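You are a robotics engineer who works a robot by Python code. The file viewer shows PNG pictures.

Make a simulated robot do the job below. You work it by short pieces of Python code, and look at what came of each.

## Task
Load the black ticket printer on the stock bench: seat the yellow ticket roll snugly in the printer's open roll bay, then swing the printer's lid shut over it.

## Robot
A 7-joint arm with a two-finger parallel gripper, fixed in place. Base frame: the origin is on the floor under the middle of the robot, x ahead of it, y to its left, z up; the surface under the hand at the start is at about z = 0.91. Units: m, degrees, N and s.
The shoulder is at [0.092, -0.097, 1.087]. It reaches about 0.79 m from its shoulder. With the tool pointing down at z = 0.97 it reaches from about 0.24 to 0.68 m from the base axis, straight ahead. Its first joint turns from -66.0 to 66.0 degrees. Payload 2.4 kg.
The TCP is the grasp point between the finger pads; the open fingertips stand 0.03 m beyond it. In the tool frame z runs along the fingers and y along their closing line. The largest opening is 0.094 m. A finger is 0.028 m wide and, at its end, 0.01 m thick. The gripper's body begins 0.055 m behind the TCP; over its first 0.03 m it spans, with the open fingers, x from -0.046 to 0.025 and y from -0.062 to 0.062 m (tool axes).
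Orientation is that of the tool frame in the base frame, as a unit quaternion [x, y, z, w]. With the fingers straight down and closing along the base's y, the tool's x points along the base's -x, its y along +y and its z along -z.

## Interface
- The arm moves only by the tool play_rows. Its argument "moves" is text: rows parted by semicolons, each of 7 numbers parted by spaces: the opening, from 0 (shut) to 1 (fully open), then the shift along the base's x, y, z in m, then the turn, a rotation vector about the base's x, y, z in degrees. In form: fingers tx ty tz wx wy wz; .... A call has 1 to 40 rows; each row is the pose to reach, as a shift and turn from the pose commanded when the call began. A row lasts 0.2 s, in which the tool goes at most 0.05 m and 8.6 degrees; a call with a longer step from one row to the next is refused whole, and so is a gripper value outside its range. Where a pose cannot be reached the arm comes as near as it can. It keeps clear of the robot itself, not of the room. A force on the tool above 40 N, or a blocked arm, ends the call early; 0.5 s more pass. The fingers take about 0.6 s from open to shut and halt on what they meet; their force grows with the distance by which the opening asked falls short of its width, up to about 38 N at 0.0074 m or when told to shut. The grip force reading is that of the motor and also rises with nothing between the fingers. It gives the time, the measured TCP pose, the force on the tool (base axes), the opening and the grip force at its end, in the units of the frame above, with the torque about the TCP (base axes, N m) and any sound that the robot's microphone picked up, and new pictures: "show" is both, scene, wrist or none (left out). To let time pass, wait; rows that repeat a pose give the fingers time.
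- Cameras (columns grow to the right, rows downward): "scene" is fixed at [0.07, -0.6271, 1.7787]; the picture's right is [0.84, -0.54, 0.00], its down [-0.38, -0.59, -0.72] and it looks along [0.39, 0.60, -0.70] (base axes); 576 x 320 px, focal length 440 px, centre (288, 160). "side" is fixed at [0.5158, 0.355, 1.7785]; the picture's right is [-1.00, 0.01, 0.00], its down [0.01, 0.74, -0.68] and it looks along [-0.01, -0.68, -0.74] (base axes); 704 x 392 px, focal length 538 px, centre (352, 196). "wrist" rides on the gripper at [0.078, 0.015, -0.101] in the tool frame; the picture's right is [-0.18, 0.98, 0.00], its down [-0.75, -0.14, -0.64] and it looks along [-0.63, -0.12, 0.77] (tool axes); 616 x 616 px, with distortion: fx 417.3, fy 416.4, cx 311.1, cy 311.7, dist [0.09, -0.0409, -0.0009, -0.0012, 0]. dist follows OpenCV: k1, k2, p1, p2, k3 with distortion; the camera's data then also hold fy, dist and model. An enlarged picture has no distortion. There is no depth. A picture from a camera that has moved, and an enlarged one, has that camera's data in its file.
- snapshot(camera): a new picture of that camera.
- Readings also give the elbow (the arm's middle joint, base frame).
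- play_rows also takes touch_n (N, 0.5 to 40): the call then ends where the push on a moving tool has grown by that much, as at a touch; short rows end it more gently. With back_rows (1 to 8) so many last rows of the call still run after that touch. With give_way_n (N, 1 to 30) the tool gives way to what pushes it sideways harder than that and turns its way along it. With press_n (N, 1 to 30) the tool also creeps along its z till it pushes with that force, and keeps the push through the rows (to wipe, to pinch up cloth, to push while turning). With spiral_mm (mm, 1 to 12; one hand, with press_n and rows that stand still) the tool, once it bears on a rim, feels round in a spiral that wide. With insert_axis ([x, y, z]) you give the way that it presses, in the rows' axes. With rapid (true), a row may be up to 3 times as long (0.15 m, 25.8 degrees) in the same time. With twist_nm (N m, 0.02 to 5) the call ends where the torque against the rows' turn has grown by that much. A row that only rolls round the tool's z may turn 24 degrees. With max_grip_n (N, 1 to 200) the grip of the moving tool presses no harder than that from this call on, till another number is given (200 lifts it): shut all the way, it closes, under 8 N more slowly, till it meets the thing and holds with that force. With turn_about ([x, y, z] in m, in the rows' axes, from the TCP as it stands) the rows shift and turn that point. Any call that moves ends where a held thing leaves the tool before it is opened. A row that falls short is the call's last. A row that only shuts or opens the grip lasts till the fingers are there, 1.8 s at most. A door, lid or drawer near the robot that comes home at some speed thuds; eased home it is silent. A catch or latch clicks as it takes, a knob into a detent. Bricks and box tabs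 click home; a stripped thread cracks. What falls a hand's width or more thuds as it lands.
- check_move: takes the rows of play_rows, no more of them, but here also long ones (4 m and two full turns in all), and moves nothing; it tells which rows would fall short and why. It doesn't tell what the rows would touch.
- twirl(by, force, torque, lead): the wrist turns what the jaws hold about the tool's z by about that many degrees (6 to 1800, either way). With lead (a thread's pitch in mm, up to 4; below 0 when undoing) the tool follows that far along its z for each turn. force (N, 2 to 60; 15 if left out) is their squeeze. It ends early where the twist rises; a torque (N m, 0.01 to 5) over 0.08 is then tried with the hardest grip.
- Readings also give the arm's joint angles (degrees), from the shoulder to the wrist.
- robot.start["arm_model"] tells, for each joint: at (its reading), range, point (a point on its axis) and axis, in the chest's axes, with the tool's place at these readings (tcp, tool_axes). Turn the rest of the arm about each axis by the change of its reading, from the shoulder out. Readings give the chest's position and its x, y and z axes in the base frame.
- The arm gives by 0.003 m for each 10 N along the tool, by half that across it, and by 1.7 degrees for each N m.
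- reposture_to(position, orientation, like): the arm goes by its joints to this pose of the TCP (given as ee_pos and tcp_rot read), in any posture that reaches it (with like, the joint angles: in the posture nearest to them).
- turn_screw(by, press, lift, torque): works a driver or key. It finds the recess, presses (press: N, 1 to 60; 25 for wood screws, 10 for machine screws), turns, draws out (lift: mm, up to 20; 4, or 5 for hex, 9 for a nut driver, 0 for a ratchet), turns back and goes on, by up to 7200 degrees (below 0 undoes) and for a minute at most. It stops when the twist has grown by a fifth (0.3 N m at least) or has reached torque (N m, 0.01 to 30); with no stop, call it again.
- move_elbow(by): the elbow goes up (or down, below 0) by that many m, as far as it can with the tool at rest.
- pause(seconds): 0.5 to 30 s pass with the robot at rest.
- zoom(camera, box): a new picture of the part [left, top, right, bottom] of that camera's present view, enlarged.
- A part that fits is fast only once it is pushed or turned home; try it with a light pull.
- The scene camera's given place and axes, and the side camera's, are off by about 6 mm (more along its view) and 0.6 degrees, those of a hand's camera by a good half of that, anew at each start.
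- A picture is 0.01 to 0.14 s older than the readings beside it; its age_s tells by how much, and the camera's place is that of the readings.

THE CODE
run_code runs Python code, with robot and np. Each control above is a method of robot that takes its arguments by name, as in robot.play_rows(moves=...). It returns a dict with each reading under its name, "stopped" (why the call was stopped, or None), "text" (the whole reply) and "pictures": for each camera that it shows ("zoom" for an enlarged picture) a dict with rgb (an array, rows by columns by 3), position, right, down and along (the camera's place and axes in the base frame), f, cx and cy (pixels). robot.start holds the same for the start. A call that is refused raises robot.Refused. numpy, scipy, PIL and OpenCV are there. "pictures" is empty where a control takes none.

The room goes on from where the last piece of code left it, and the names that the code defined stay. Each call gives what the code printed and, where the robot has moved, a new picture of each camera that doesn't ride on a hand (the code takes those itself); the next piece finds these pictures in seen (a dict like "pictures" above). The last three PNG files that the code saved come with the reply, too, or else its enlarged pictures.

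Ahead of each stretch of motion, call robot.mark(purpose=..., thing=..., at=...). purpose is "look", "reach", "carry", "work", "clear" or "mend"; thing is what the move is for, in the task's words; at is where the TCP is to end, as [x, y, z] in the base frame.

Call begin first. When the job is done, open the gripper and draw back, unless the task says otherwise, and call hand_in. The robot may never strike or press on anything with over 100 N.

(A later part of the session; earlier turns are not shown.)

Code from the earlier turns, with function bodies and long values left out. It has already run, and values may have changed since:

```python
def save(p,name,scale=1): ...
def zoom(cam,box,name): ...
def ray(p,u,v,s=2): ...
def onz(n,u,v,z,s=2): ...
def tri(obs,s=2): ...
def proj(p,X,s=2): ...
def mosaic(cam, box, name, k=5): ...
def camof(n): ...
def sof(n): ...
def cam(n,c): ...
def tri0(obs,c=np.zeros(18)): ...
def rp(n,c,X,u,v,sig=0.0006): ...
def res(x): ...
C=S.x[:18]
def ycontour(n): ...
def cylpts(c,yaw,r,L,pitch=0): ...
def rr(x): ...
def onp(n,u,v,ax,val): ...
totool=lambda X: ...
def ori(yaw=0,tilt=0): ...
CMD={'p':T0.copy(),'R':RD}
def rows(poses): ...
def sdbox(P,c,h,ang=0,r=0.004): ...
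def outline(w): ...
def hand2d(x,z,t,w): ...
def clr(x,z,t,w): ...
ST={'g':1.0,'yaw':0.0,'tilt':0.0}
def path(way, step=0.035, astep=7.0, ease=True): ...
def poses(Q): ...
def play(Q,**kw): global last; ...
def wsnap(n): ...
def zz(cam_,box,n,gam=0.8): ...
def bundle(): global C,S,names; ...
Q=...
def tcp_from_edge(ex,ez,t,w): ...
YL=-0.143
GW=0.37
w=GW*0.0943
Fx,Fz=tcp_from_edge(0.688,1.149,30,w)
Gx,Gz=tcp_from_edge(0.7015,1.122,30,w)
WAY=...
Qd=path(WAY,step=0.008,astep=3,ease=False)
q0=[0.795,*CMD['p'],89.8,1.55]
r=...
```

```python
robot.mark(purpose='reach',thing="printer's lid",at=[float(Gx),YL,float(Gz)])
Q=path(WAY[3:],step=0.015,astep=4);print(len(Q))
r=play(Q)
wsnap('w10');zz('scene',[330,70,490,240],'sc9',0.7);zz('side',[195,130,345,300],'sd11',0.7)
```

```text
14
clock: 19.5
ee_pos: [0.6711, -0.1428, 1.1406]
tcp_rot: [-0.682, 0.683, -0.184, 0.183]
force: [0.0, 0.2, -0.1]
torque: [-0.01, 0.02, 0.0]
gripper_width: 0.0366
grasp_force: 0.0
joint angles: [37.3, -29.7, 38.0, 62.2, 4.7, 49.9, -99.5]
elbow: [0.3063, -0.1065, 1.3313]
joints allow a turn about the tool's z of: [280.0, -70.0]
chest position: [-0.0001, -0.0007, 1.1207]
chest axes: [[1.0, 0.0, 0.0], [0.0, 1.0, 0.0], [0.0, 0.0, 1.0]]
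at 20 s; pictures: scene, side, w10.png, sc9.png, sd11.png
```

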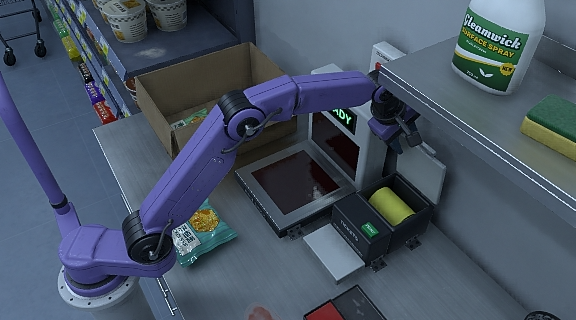

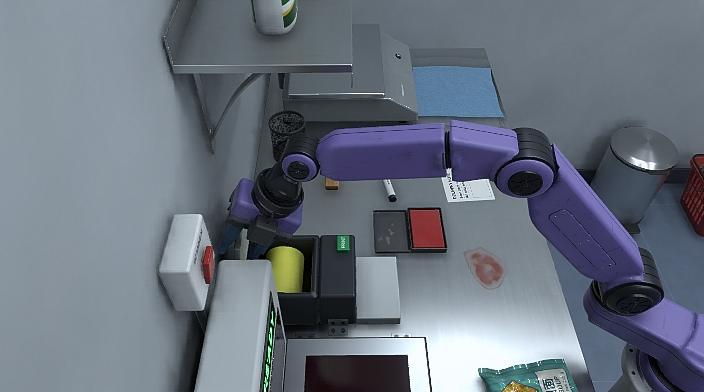

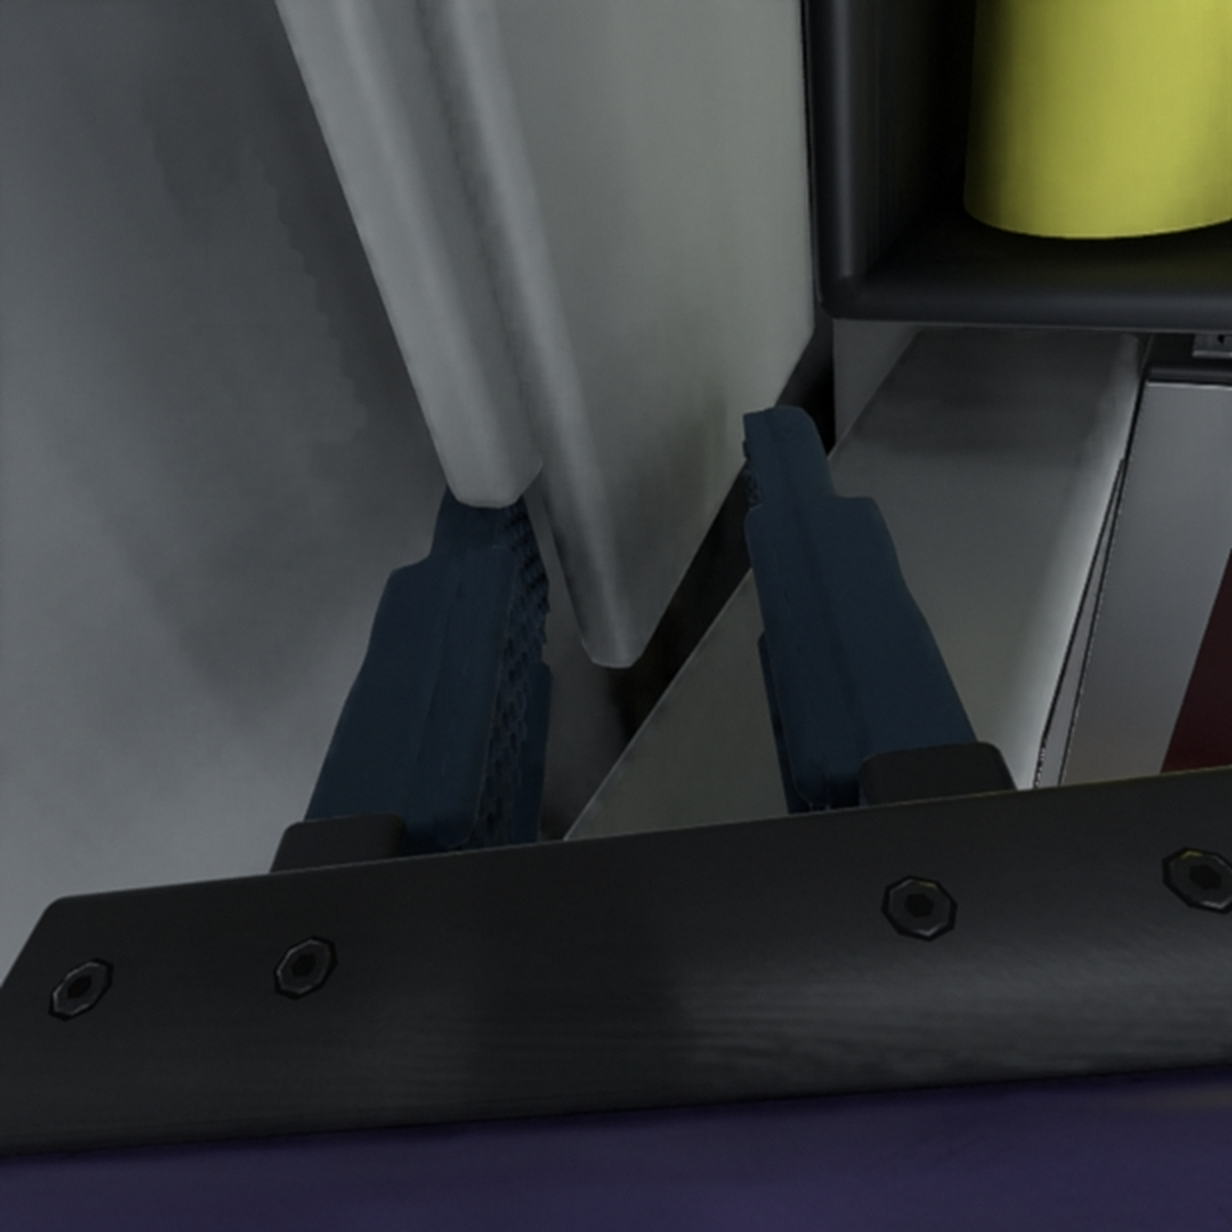

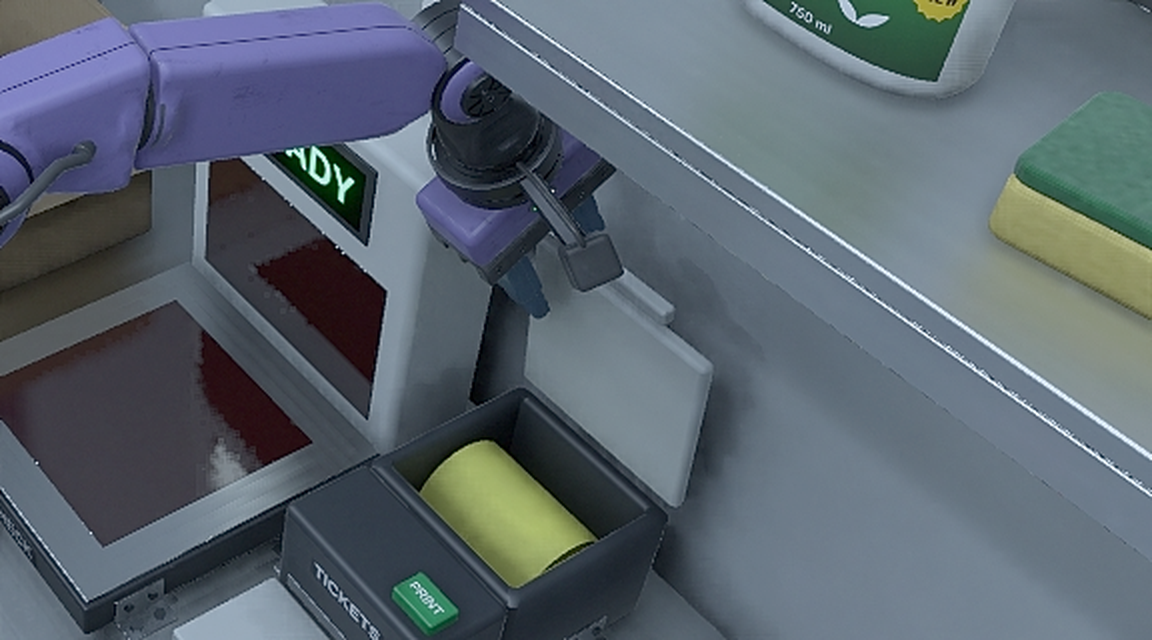

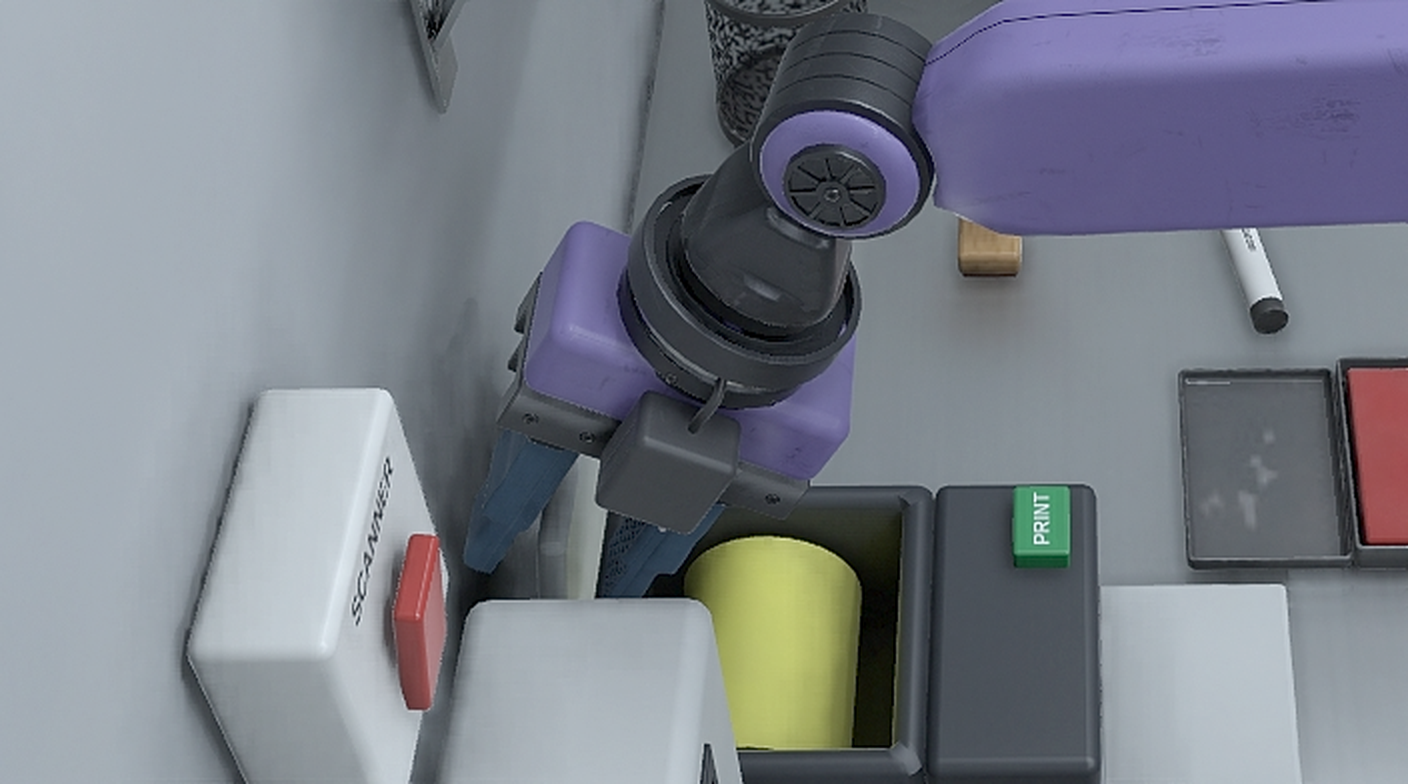

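```python
H=np.array([0.699,1.007])
def lidpose(th,t,e=0.019,g=GW,w=0.0366,y=YL):
    a=np.radians(th);u=np.array([-np.cos(a),np.sin(a)]);n=np.array([np.sin(a),np.cos(a)]);c=H+0.132*u+0.0096*n
    tt=np.radians(t);E=c+e*np.array([np.sin(tt),-np.cos(tt)]) if 90-th<t else c-e*u
    x,z=tcp_from_edge(E[0],E[1],t,w);return (g,x,y,z,90,t)
way=[lidpose(th,30) for th in [78,72,66,60,54,48,42]]
robot.mark(purpose='work',thing="printer's lid",at=[float(v) for v in way[-1][1:4]])
Q=path(way,step=0.010);print(len(Q))
r=play(Q)
wsnap('w11');zz('scene',[320,90,480,260],'sc10',0.7);zz('side',[215,150,365,320],'sd12',0.7)
```

```text
11
clock: 22.2
ee_pos: [0.592, -0.1442, 1.1085]
tcp_rot: [-0.682, 0.683, -0.184, 0.183]
force: [-0.2, 0.1, 0.0]
torque: [0.02, -0.01, 0.03]
gripper_width: 0.0366
grasp_force: 0.0
joint angles: [45.3, -38.4, 25.2, 90.8, 5.9, 34.2, -100.8]
elbow: [0.2386, -0.1102, 1.374]
joints allow a turn about the tool's z of: [300.0, -70.0]
chest position: [-0.0001, -0.0007, 1.1207]
chest axes: [[1.0, 0.0, 0.0], [0.0, 1.0, 0.0], [0.0, 0.0, 1.0]]
at 22 s; pictures: scene, side, w11.png, sc10.png, sd12.png
```

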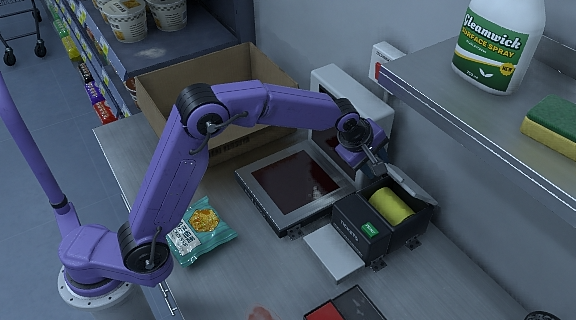

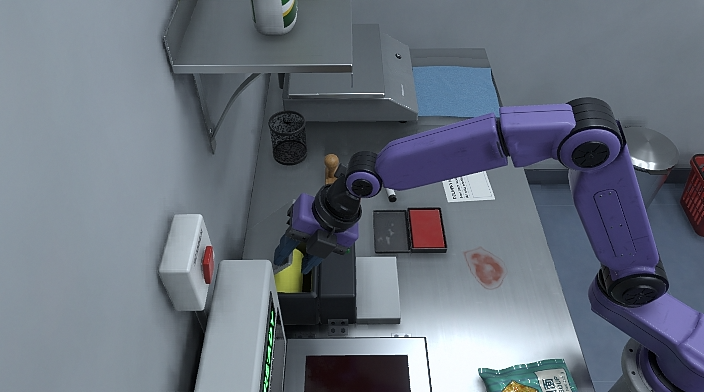

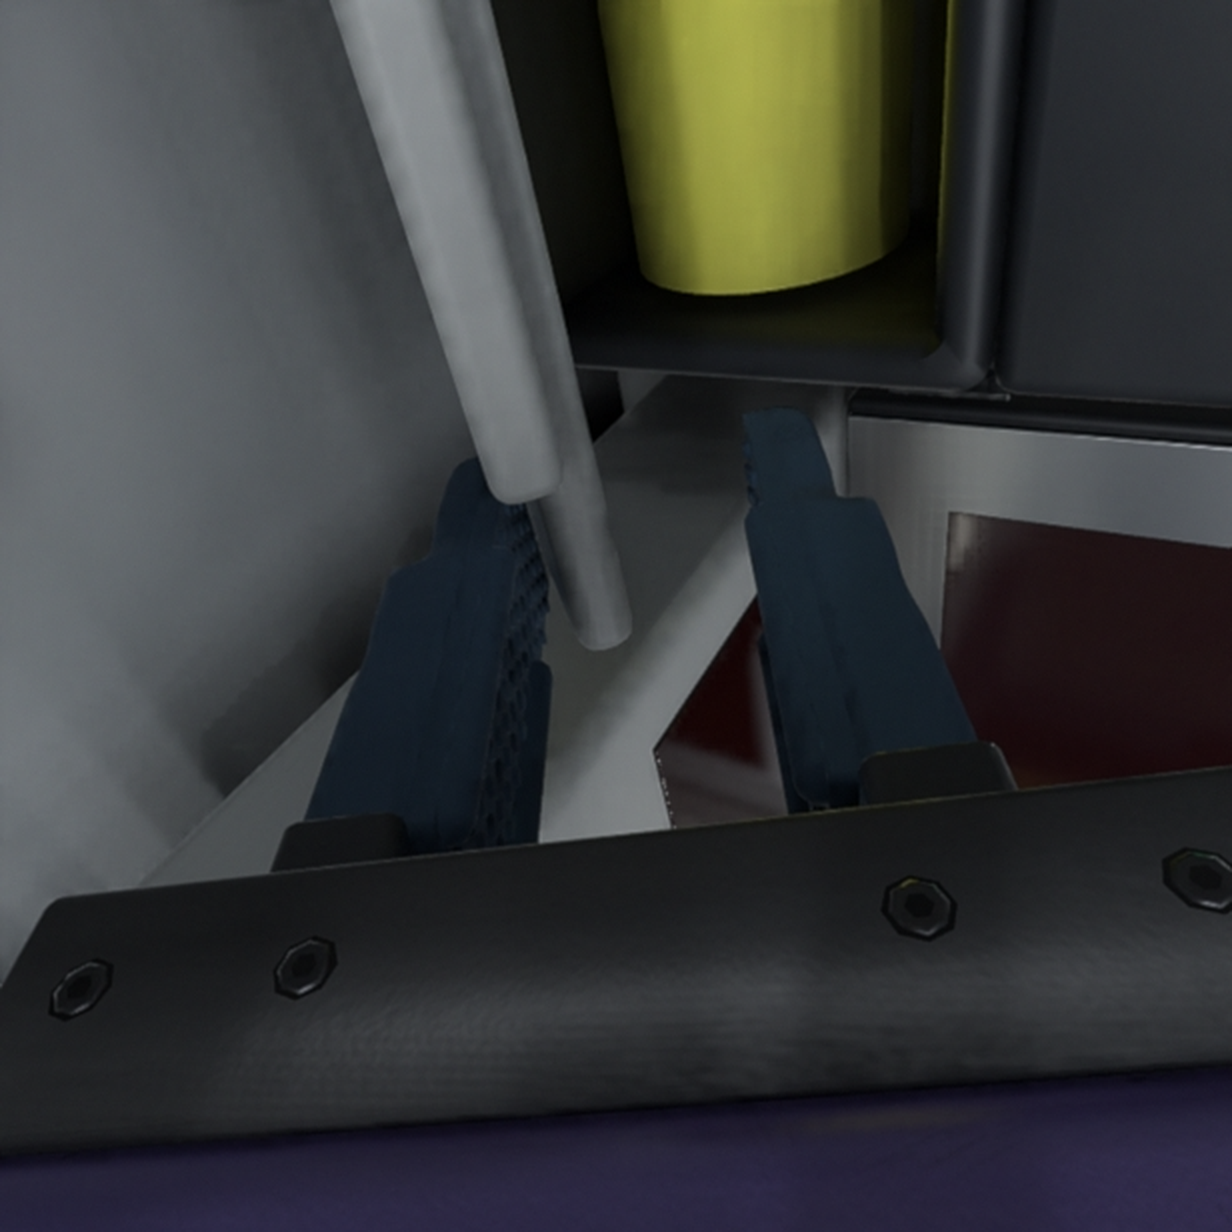

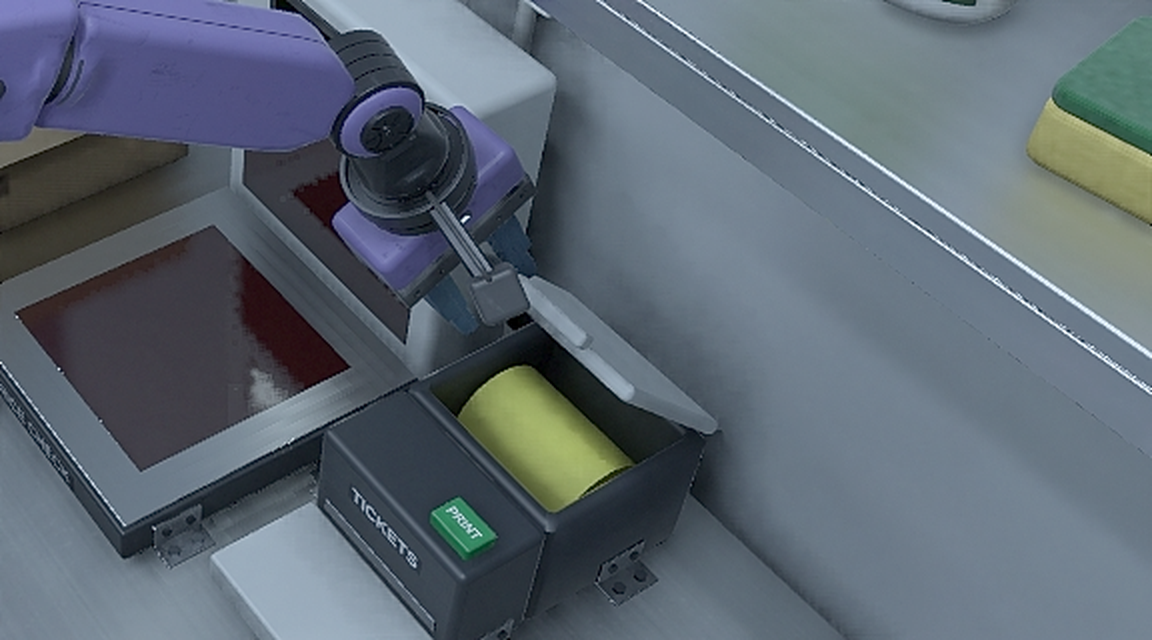

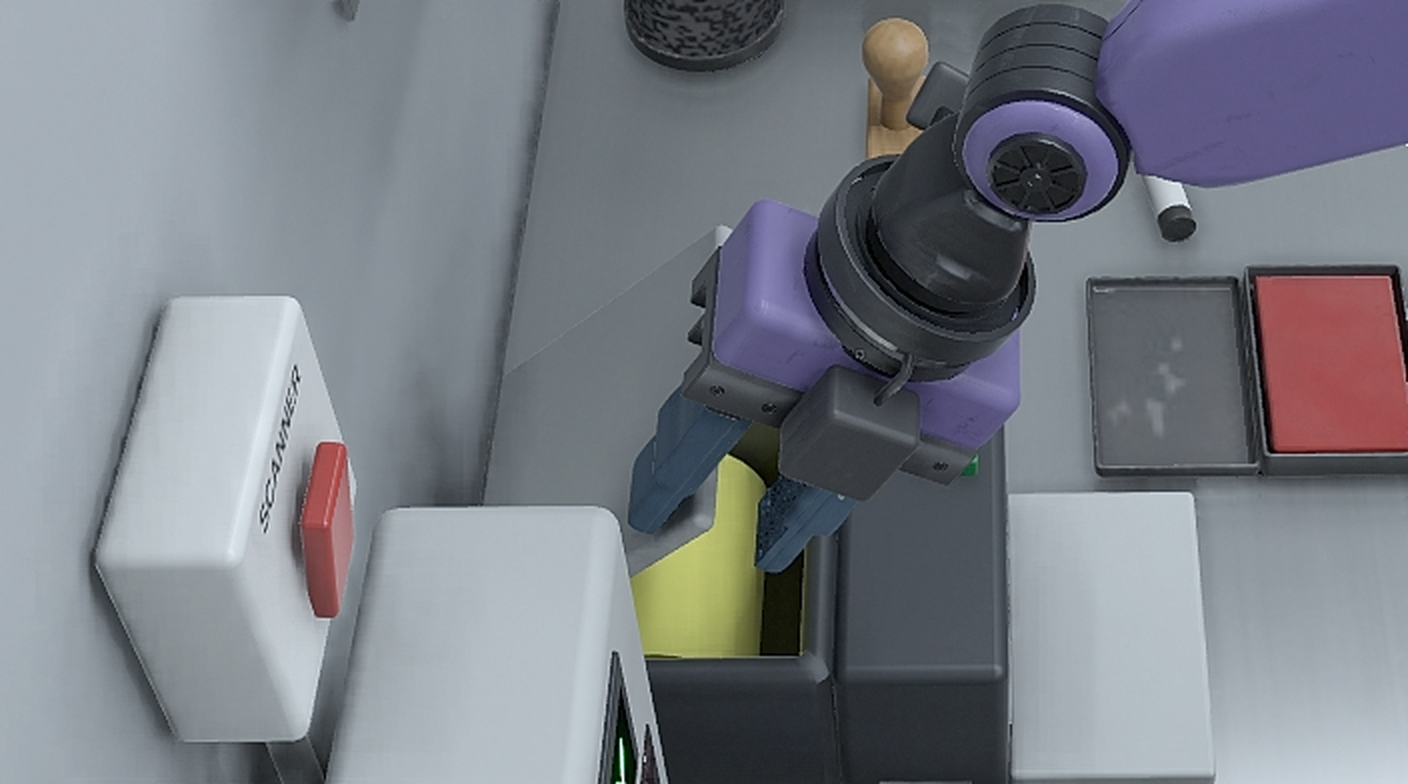

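```python
way=[lidpose(th,t,y=-0.1425) for th,t in [(36,25),(30,20),(24,15),(18,10),(12,5.5),(6,3),(0,2.5),(-3,2.5)]]
robot.mark(purpose='work',thing="printer's lid",at=[float(v) for v in way[-2][1:4]])
Q=path(way,step=0.005,astep=3,ease=False);print(len(Q),way[-2])
r=play(Q,touch_n=7)
wsnap('w12');zz('scene',[325,150,455,275],'sc11',0.7);zz('side',[235,210,365,335],'sd13',0.7)
```

```text
15 (0.37, np.float64(0.566408835924092), -0.1425, np.float64(1.04577321185867), 90, 2.5)
clock: 25.9
ee_pos: [0.5671, -0.1437, 1.0455]
tcp_rot: [-0.706, 0.708, -0.018, 0.017]
force: [-0.1, 0.1, 1.1]
torque: [0.03, -0.01, -0.04]
gripper_width: 0.0366
grasp_force: 0.1
joint angles: [40.8, -34.0, 38.8, 75.5, 0.3, 62.9, -96.9]
elbow: [0.3016, -0.1132, 1.3308]
joints allow a turn about the tool's z of: [280.0, -80.0]
chest position: [-0.0001, -0.0007, 1.1207]
chest axes: [[1.0, 0.0, 0.0], [0.0, 1.0, 0.0], [0.0, 0.0, 1.0]]
heard: thud
stopped in row 15: the force on the tool changed by as much as was asked; the commanded pose now lies on the row's line, as far along as the tool got
STOPPED stopped in row 15: the force on the tool changed by as much as was asked; the commanded pose now lies on the row's line, as far along as the tool got [89.84   -0.085  -2.8357]
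at 26 s; pictures: scene, side, w12.png, sc11.png, sd13.png
```

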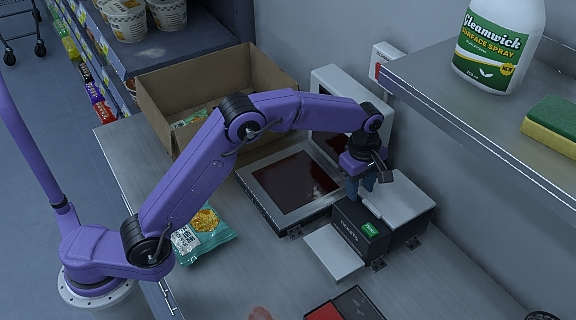

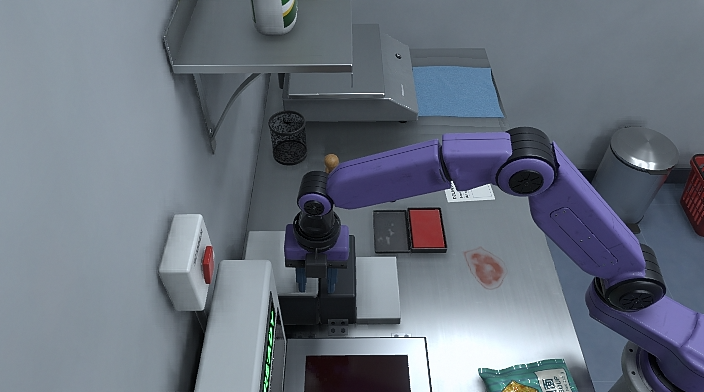

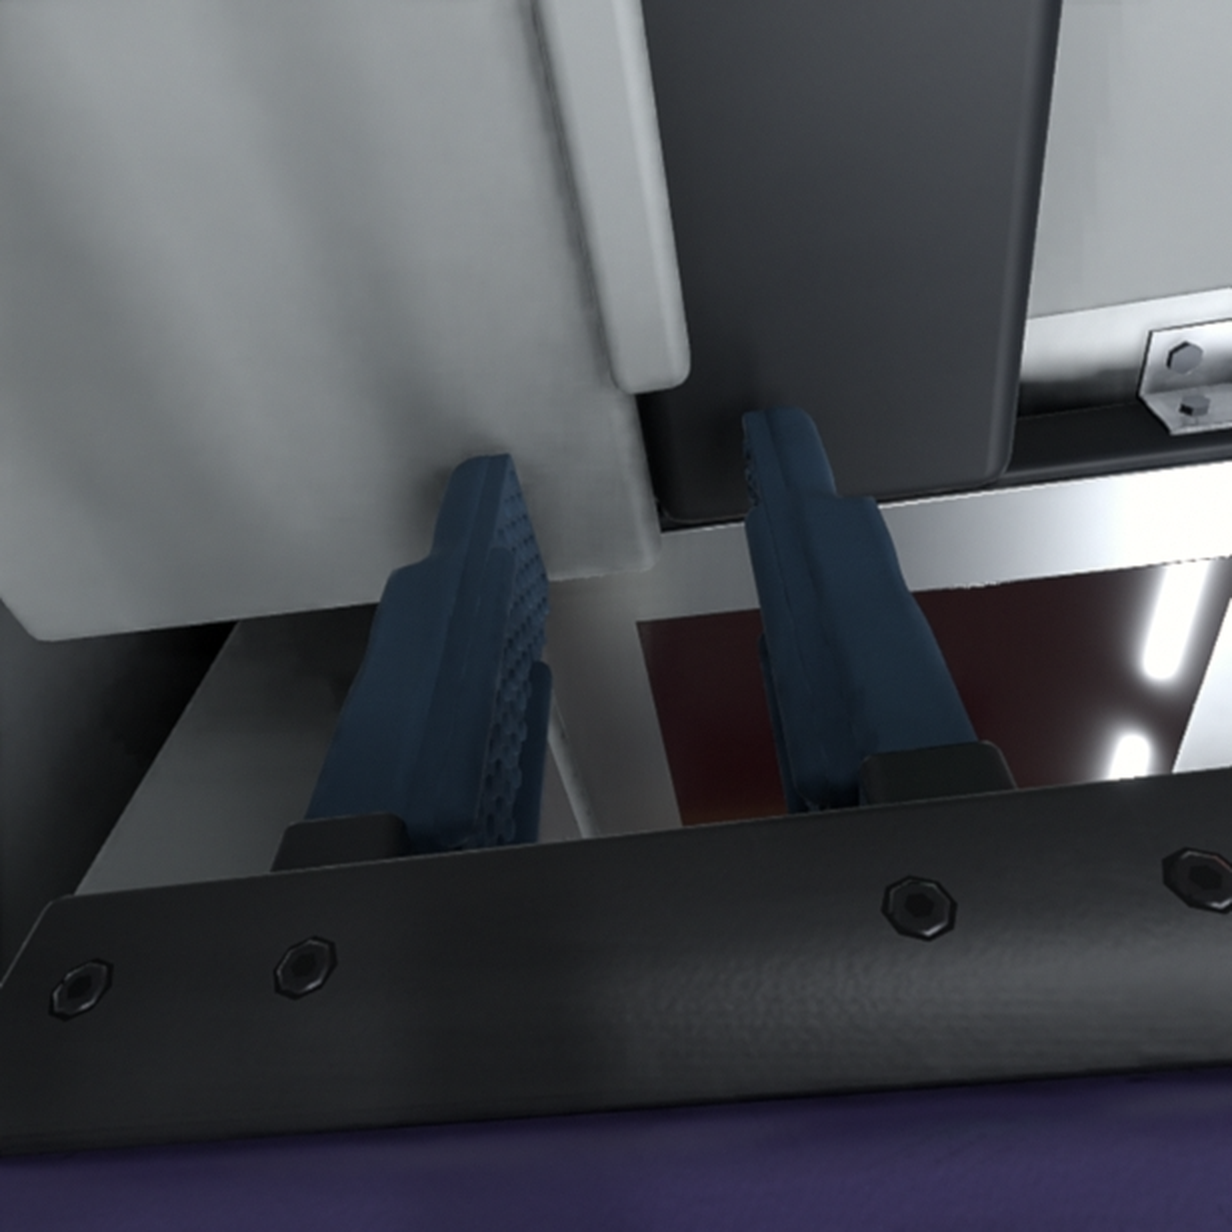

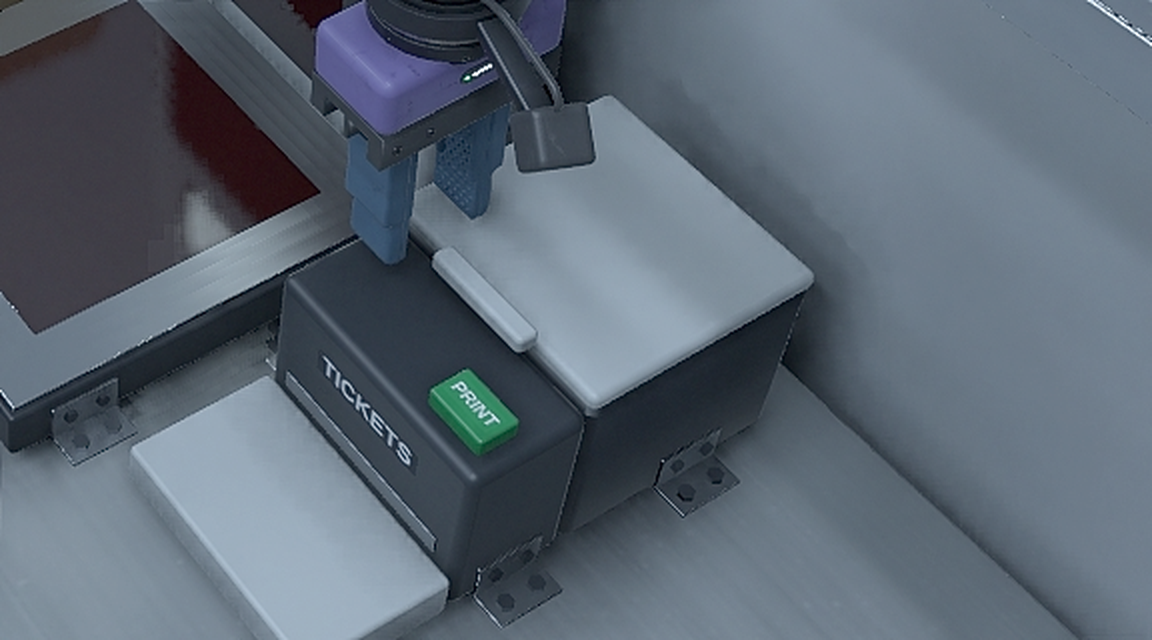

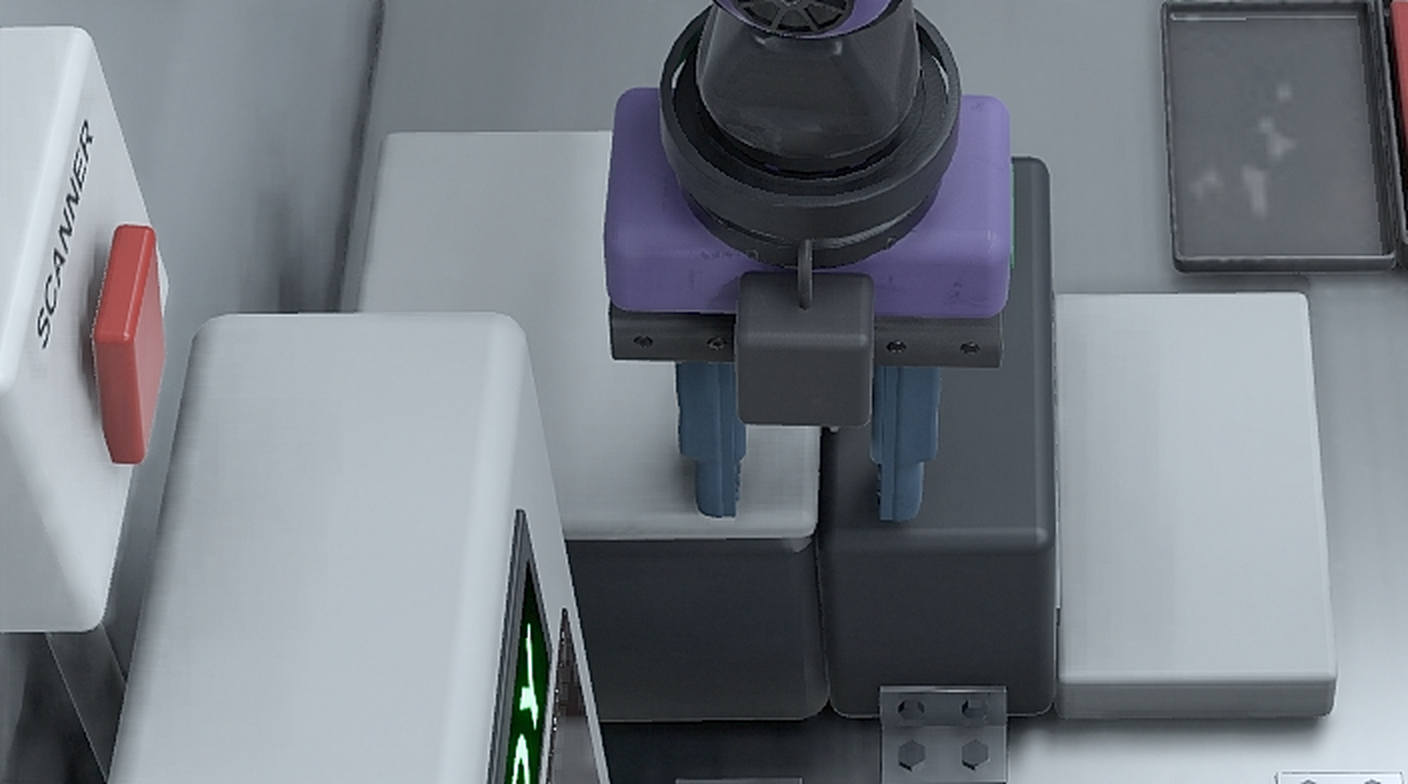

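```python
robot.mark(purpose='clear',thing="printer's lid",at=[0.45,-0.14,1.14])
r=play(path([(GW,0.563,-0.1435,1.07,90,2.8),(0.8,0.52,-0.142,1.112,90,2),(1,0.45,-0.14,1.14,90,0)],step=0.03))
zz('scene',[150,60,480,320],'sc12',0.8);zz('side',[235,210,405,335],'sd14',0.7);zz('scene',[325,150,455,275],'sc13',0.7)
```

```text
clock: 27.9
ee_pos: [0.45, -0.1387, 1.1411]
tcp_rot: [0.709, -0.705, -0.002, 0.0]
force: [0.1, -0.5, -0.3]
torque: [-0.01, -0.01, 0.01]
gripper_width: 0.0932
grasp_force: 0.1
joint angles: [45.5, -38.3, 14.0, 94.2, 0.2, 72.1, -97.5]
elbow: [0.191, -0.1094, 1.3948]
joints allow a turn about the tool's z of: [280.0, -80.0]
chest position: [-0.0001, -0.0007, 1.1207]
chest axes: [[1.0, 0.0, 0.0], [0.0, 1.0, 0.0], [0.0, 0.0, 1.0]]
at 28 s; pictures: scene, side, sc12.png, sd14.png, sc13.png
```

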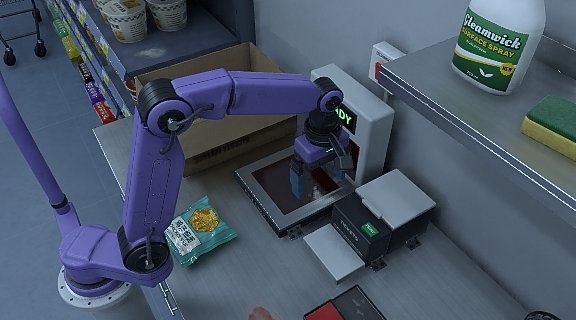

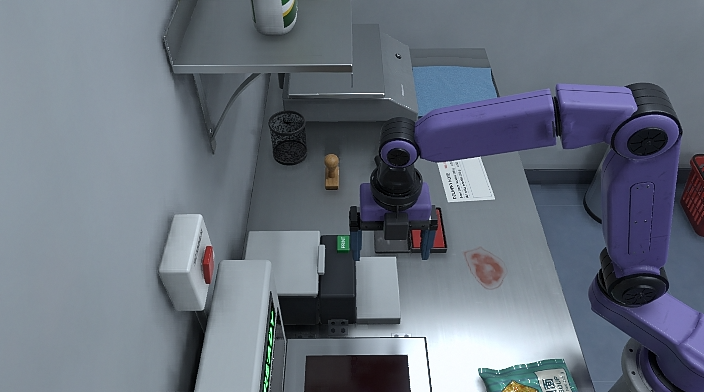

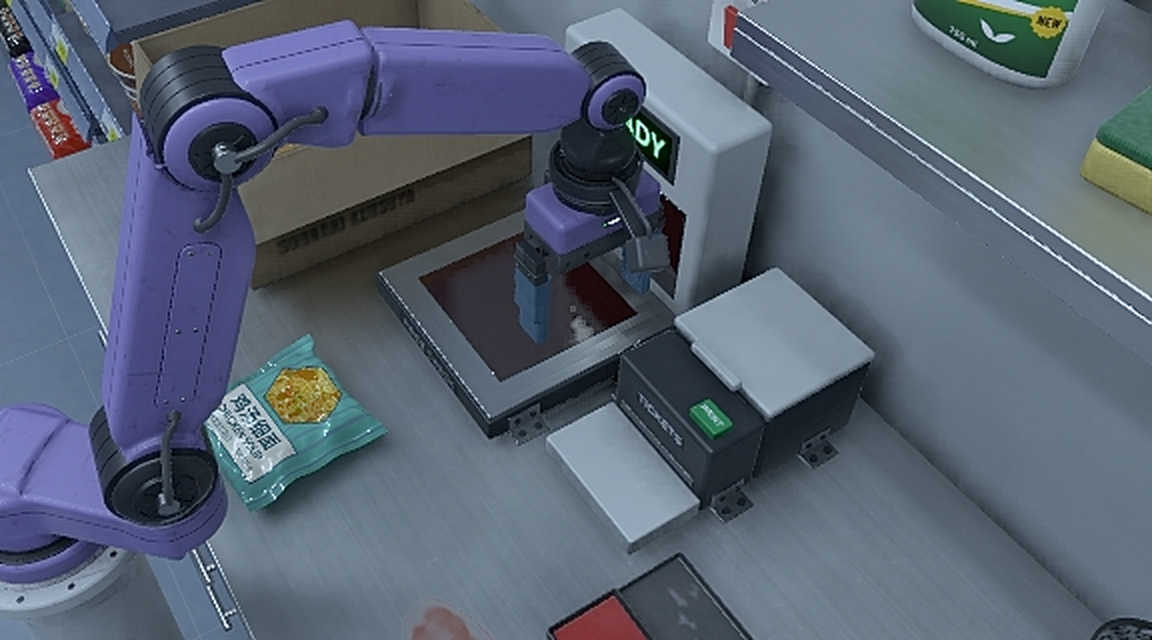

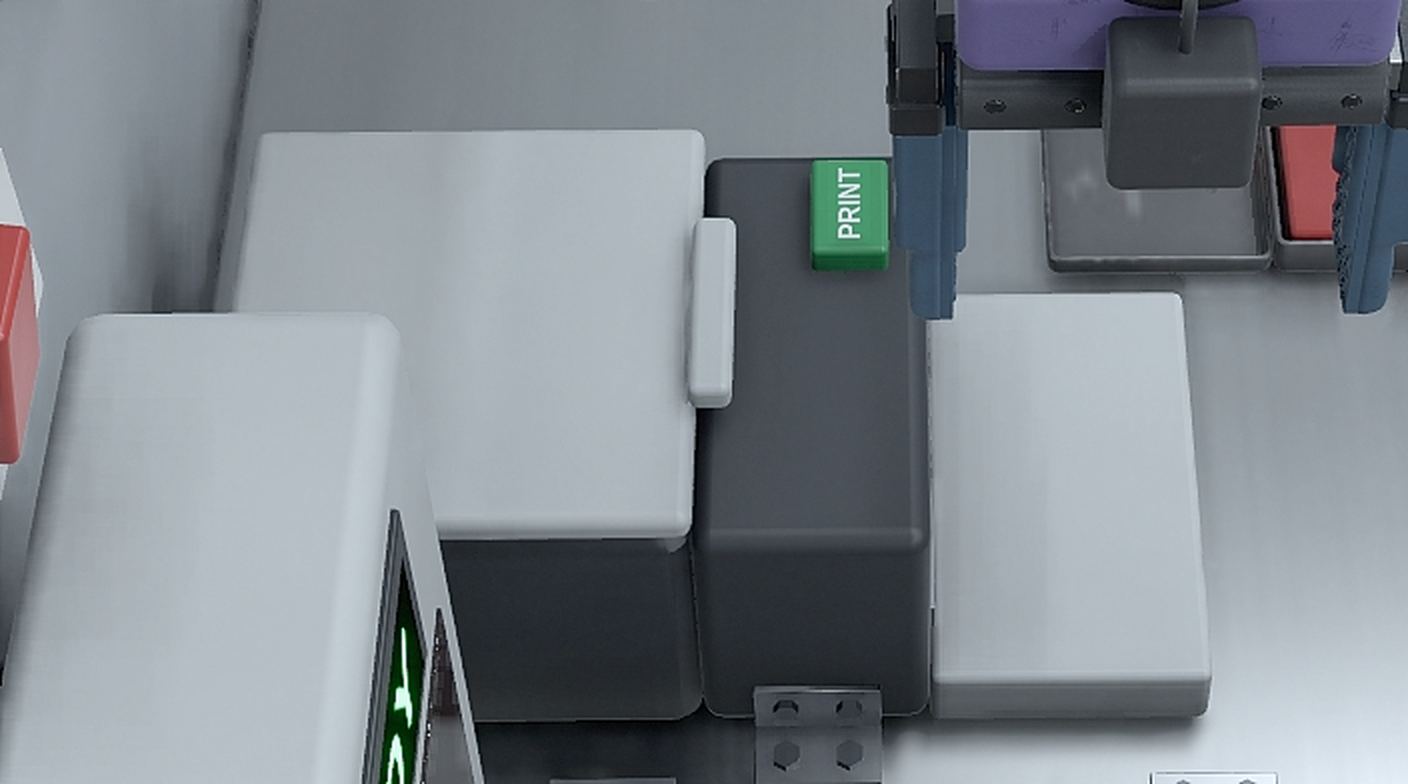

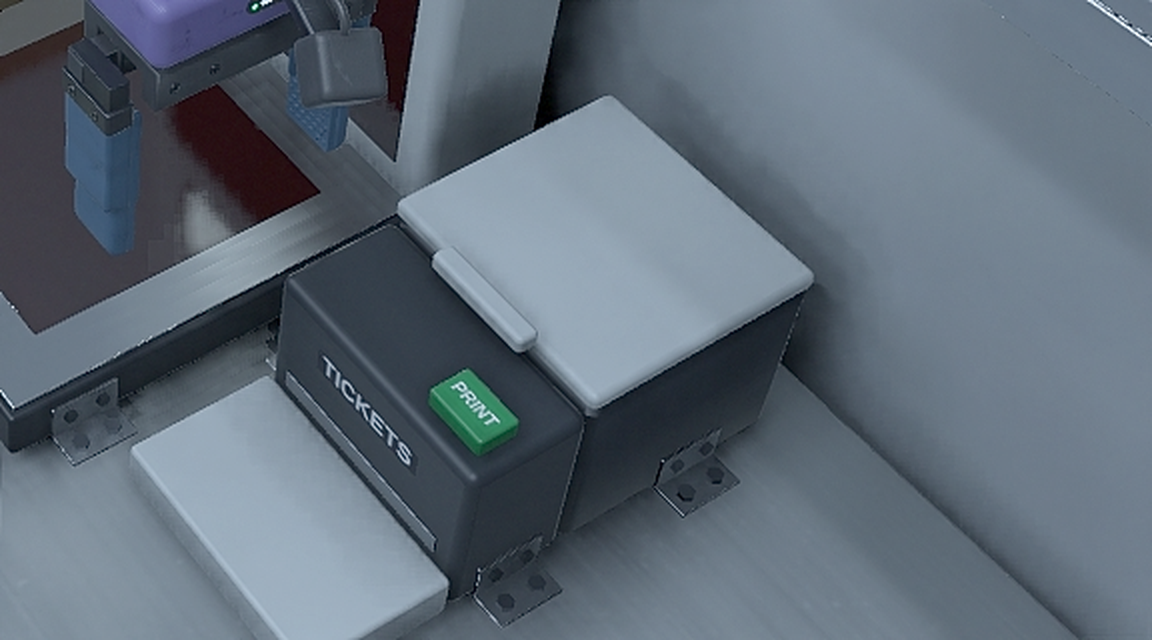

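Request:
hand_in()

```text
Handed in.
```

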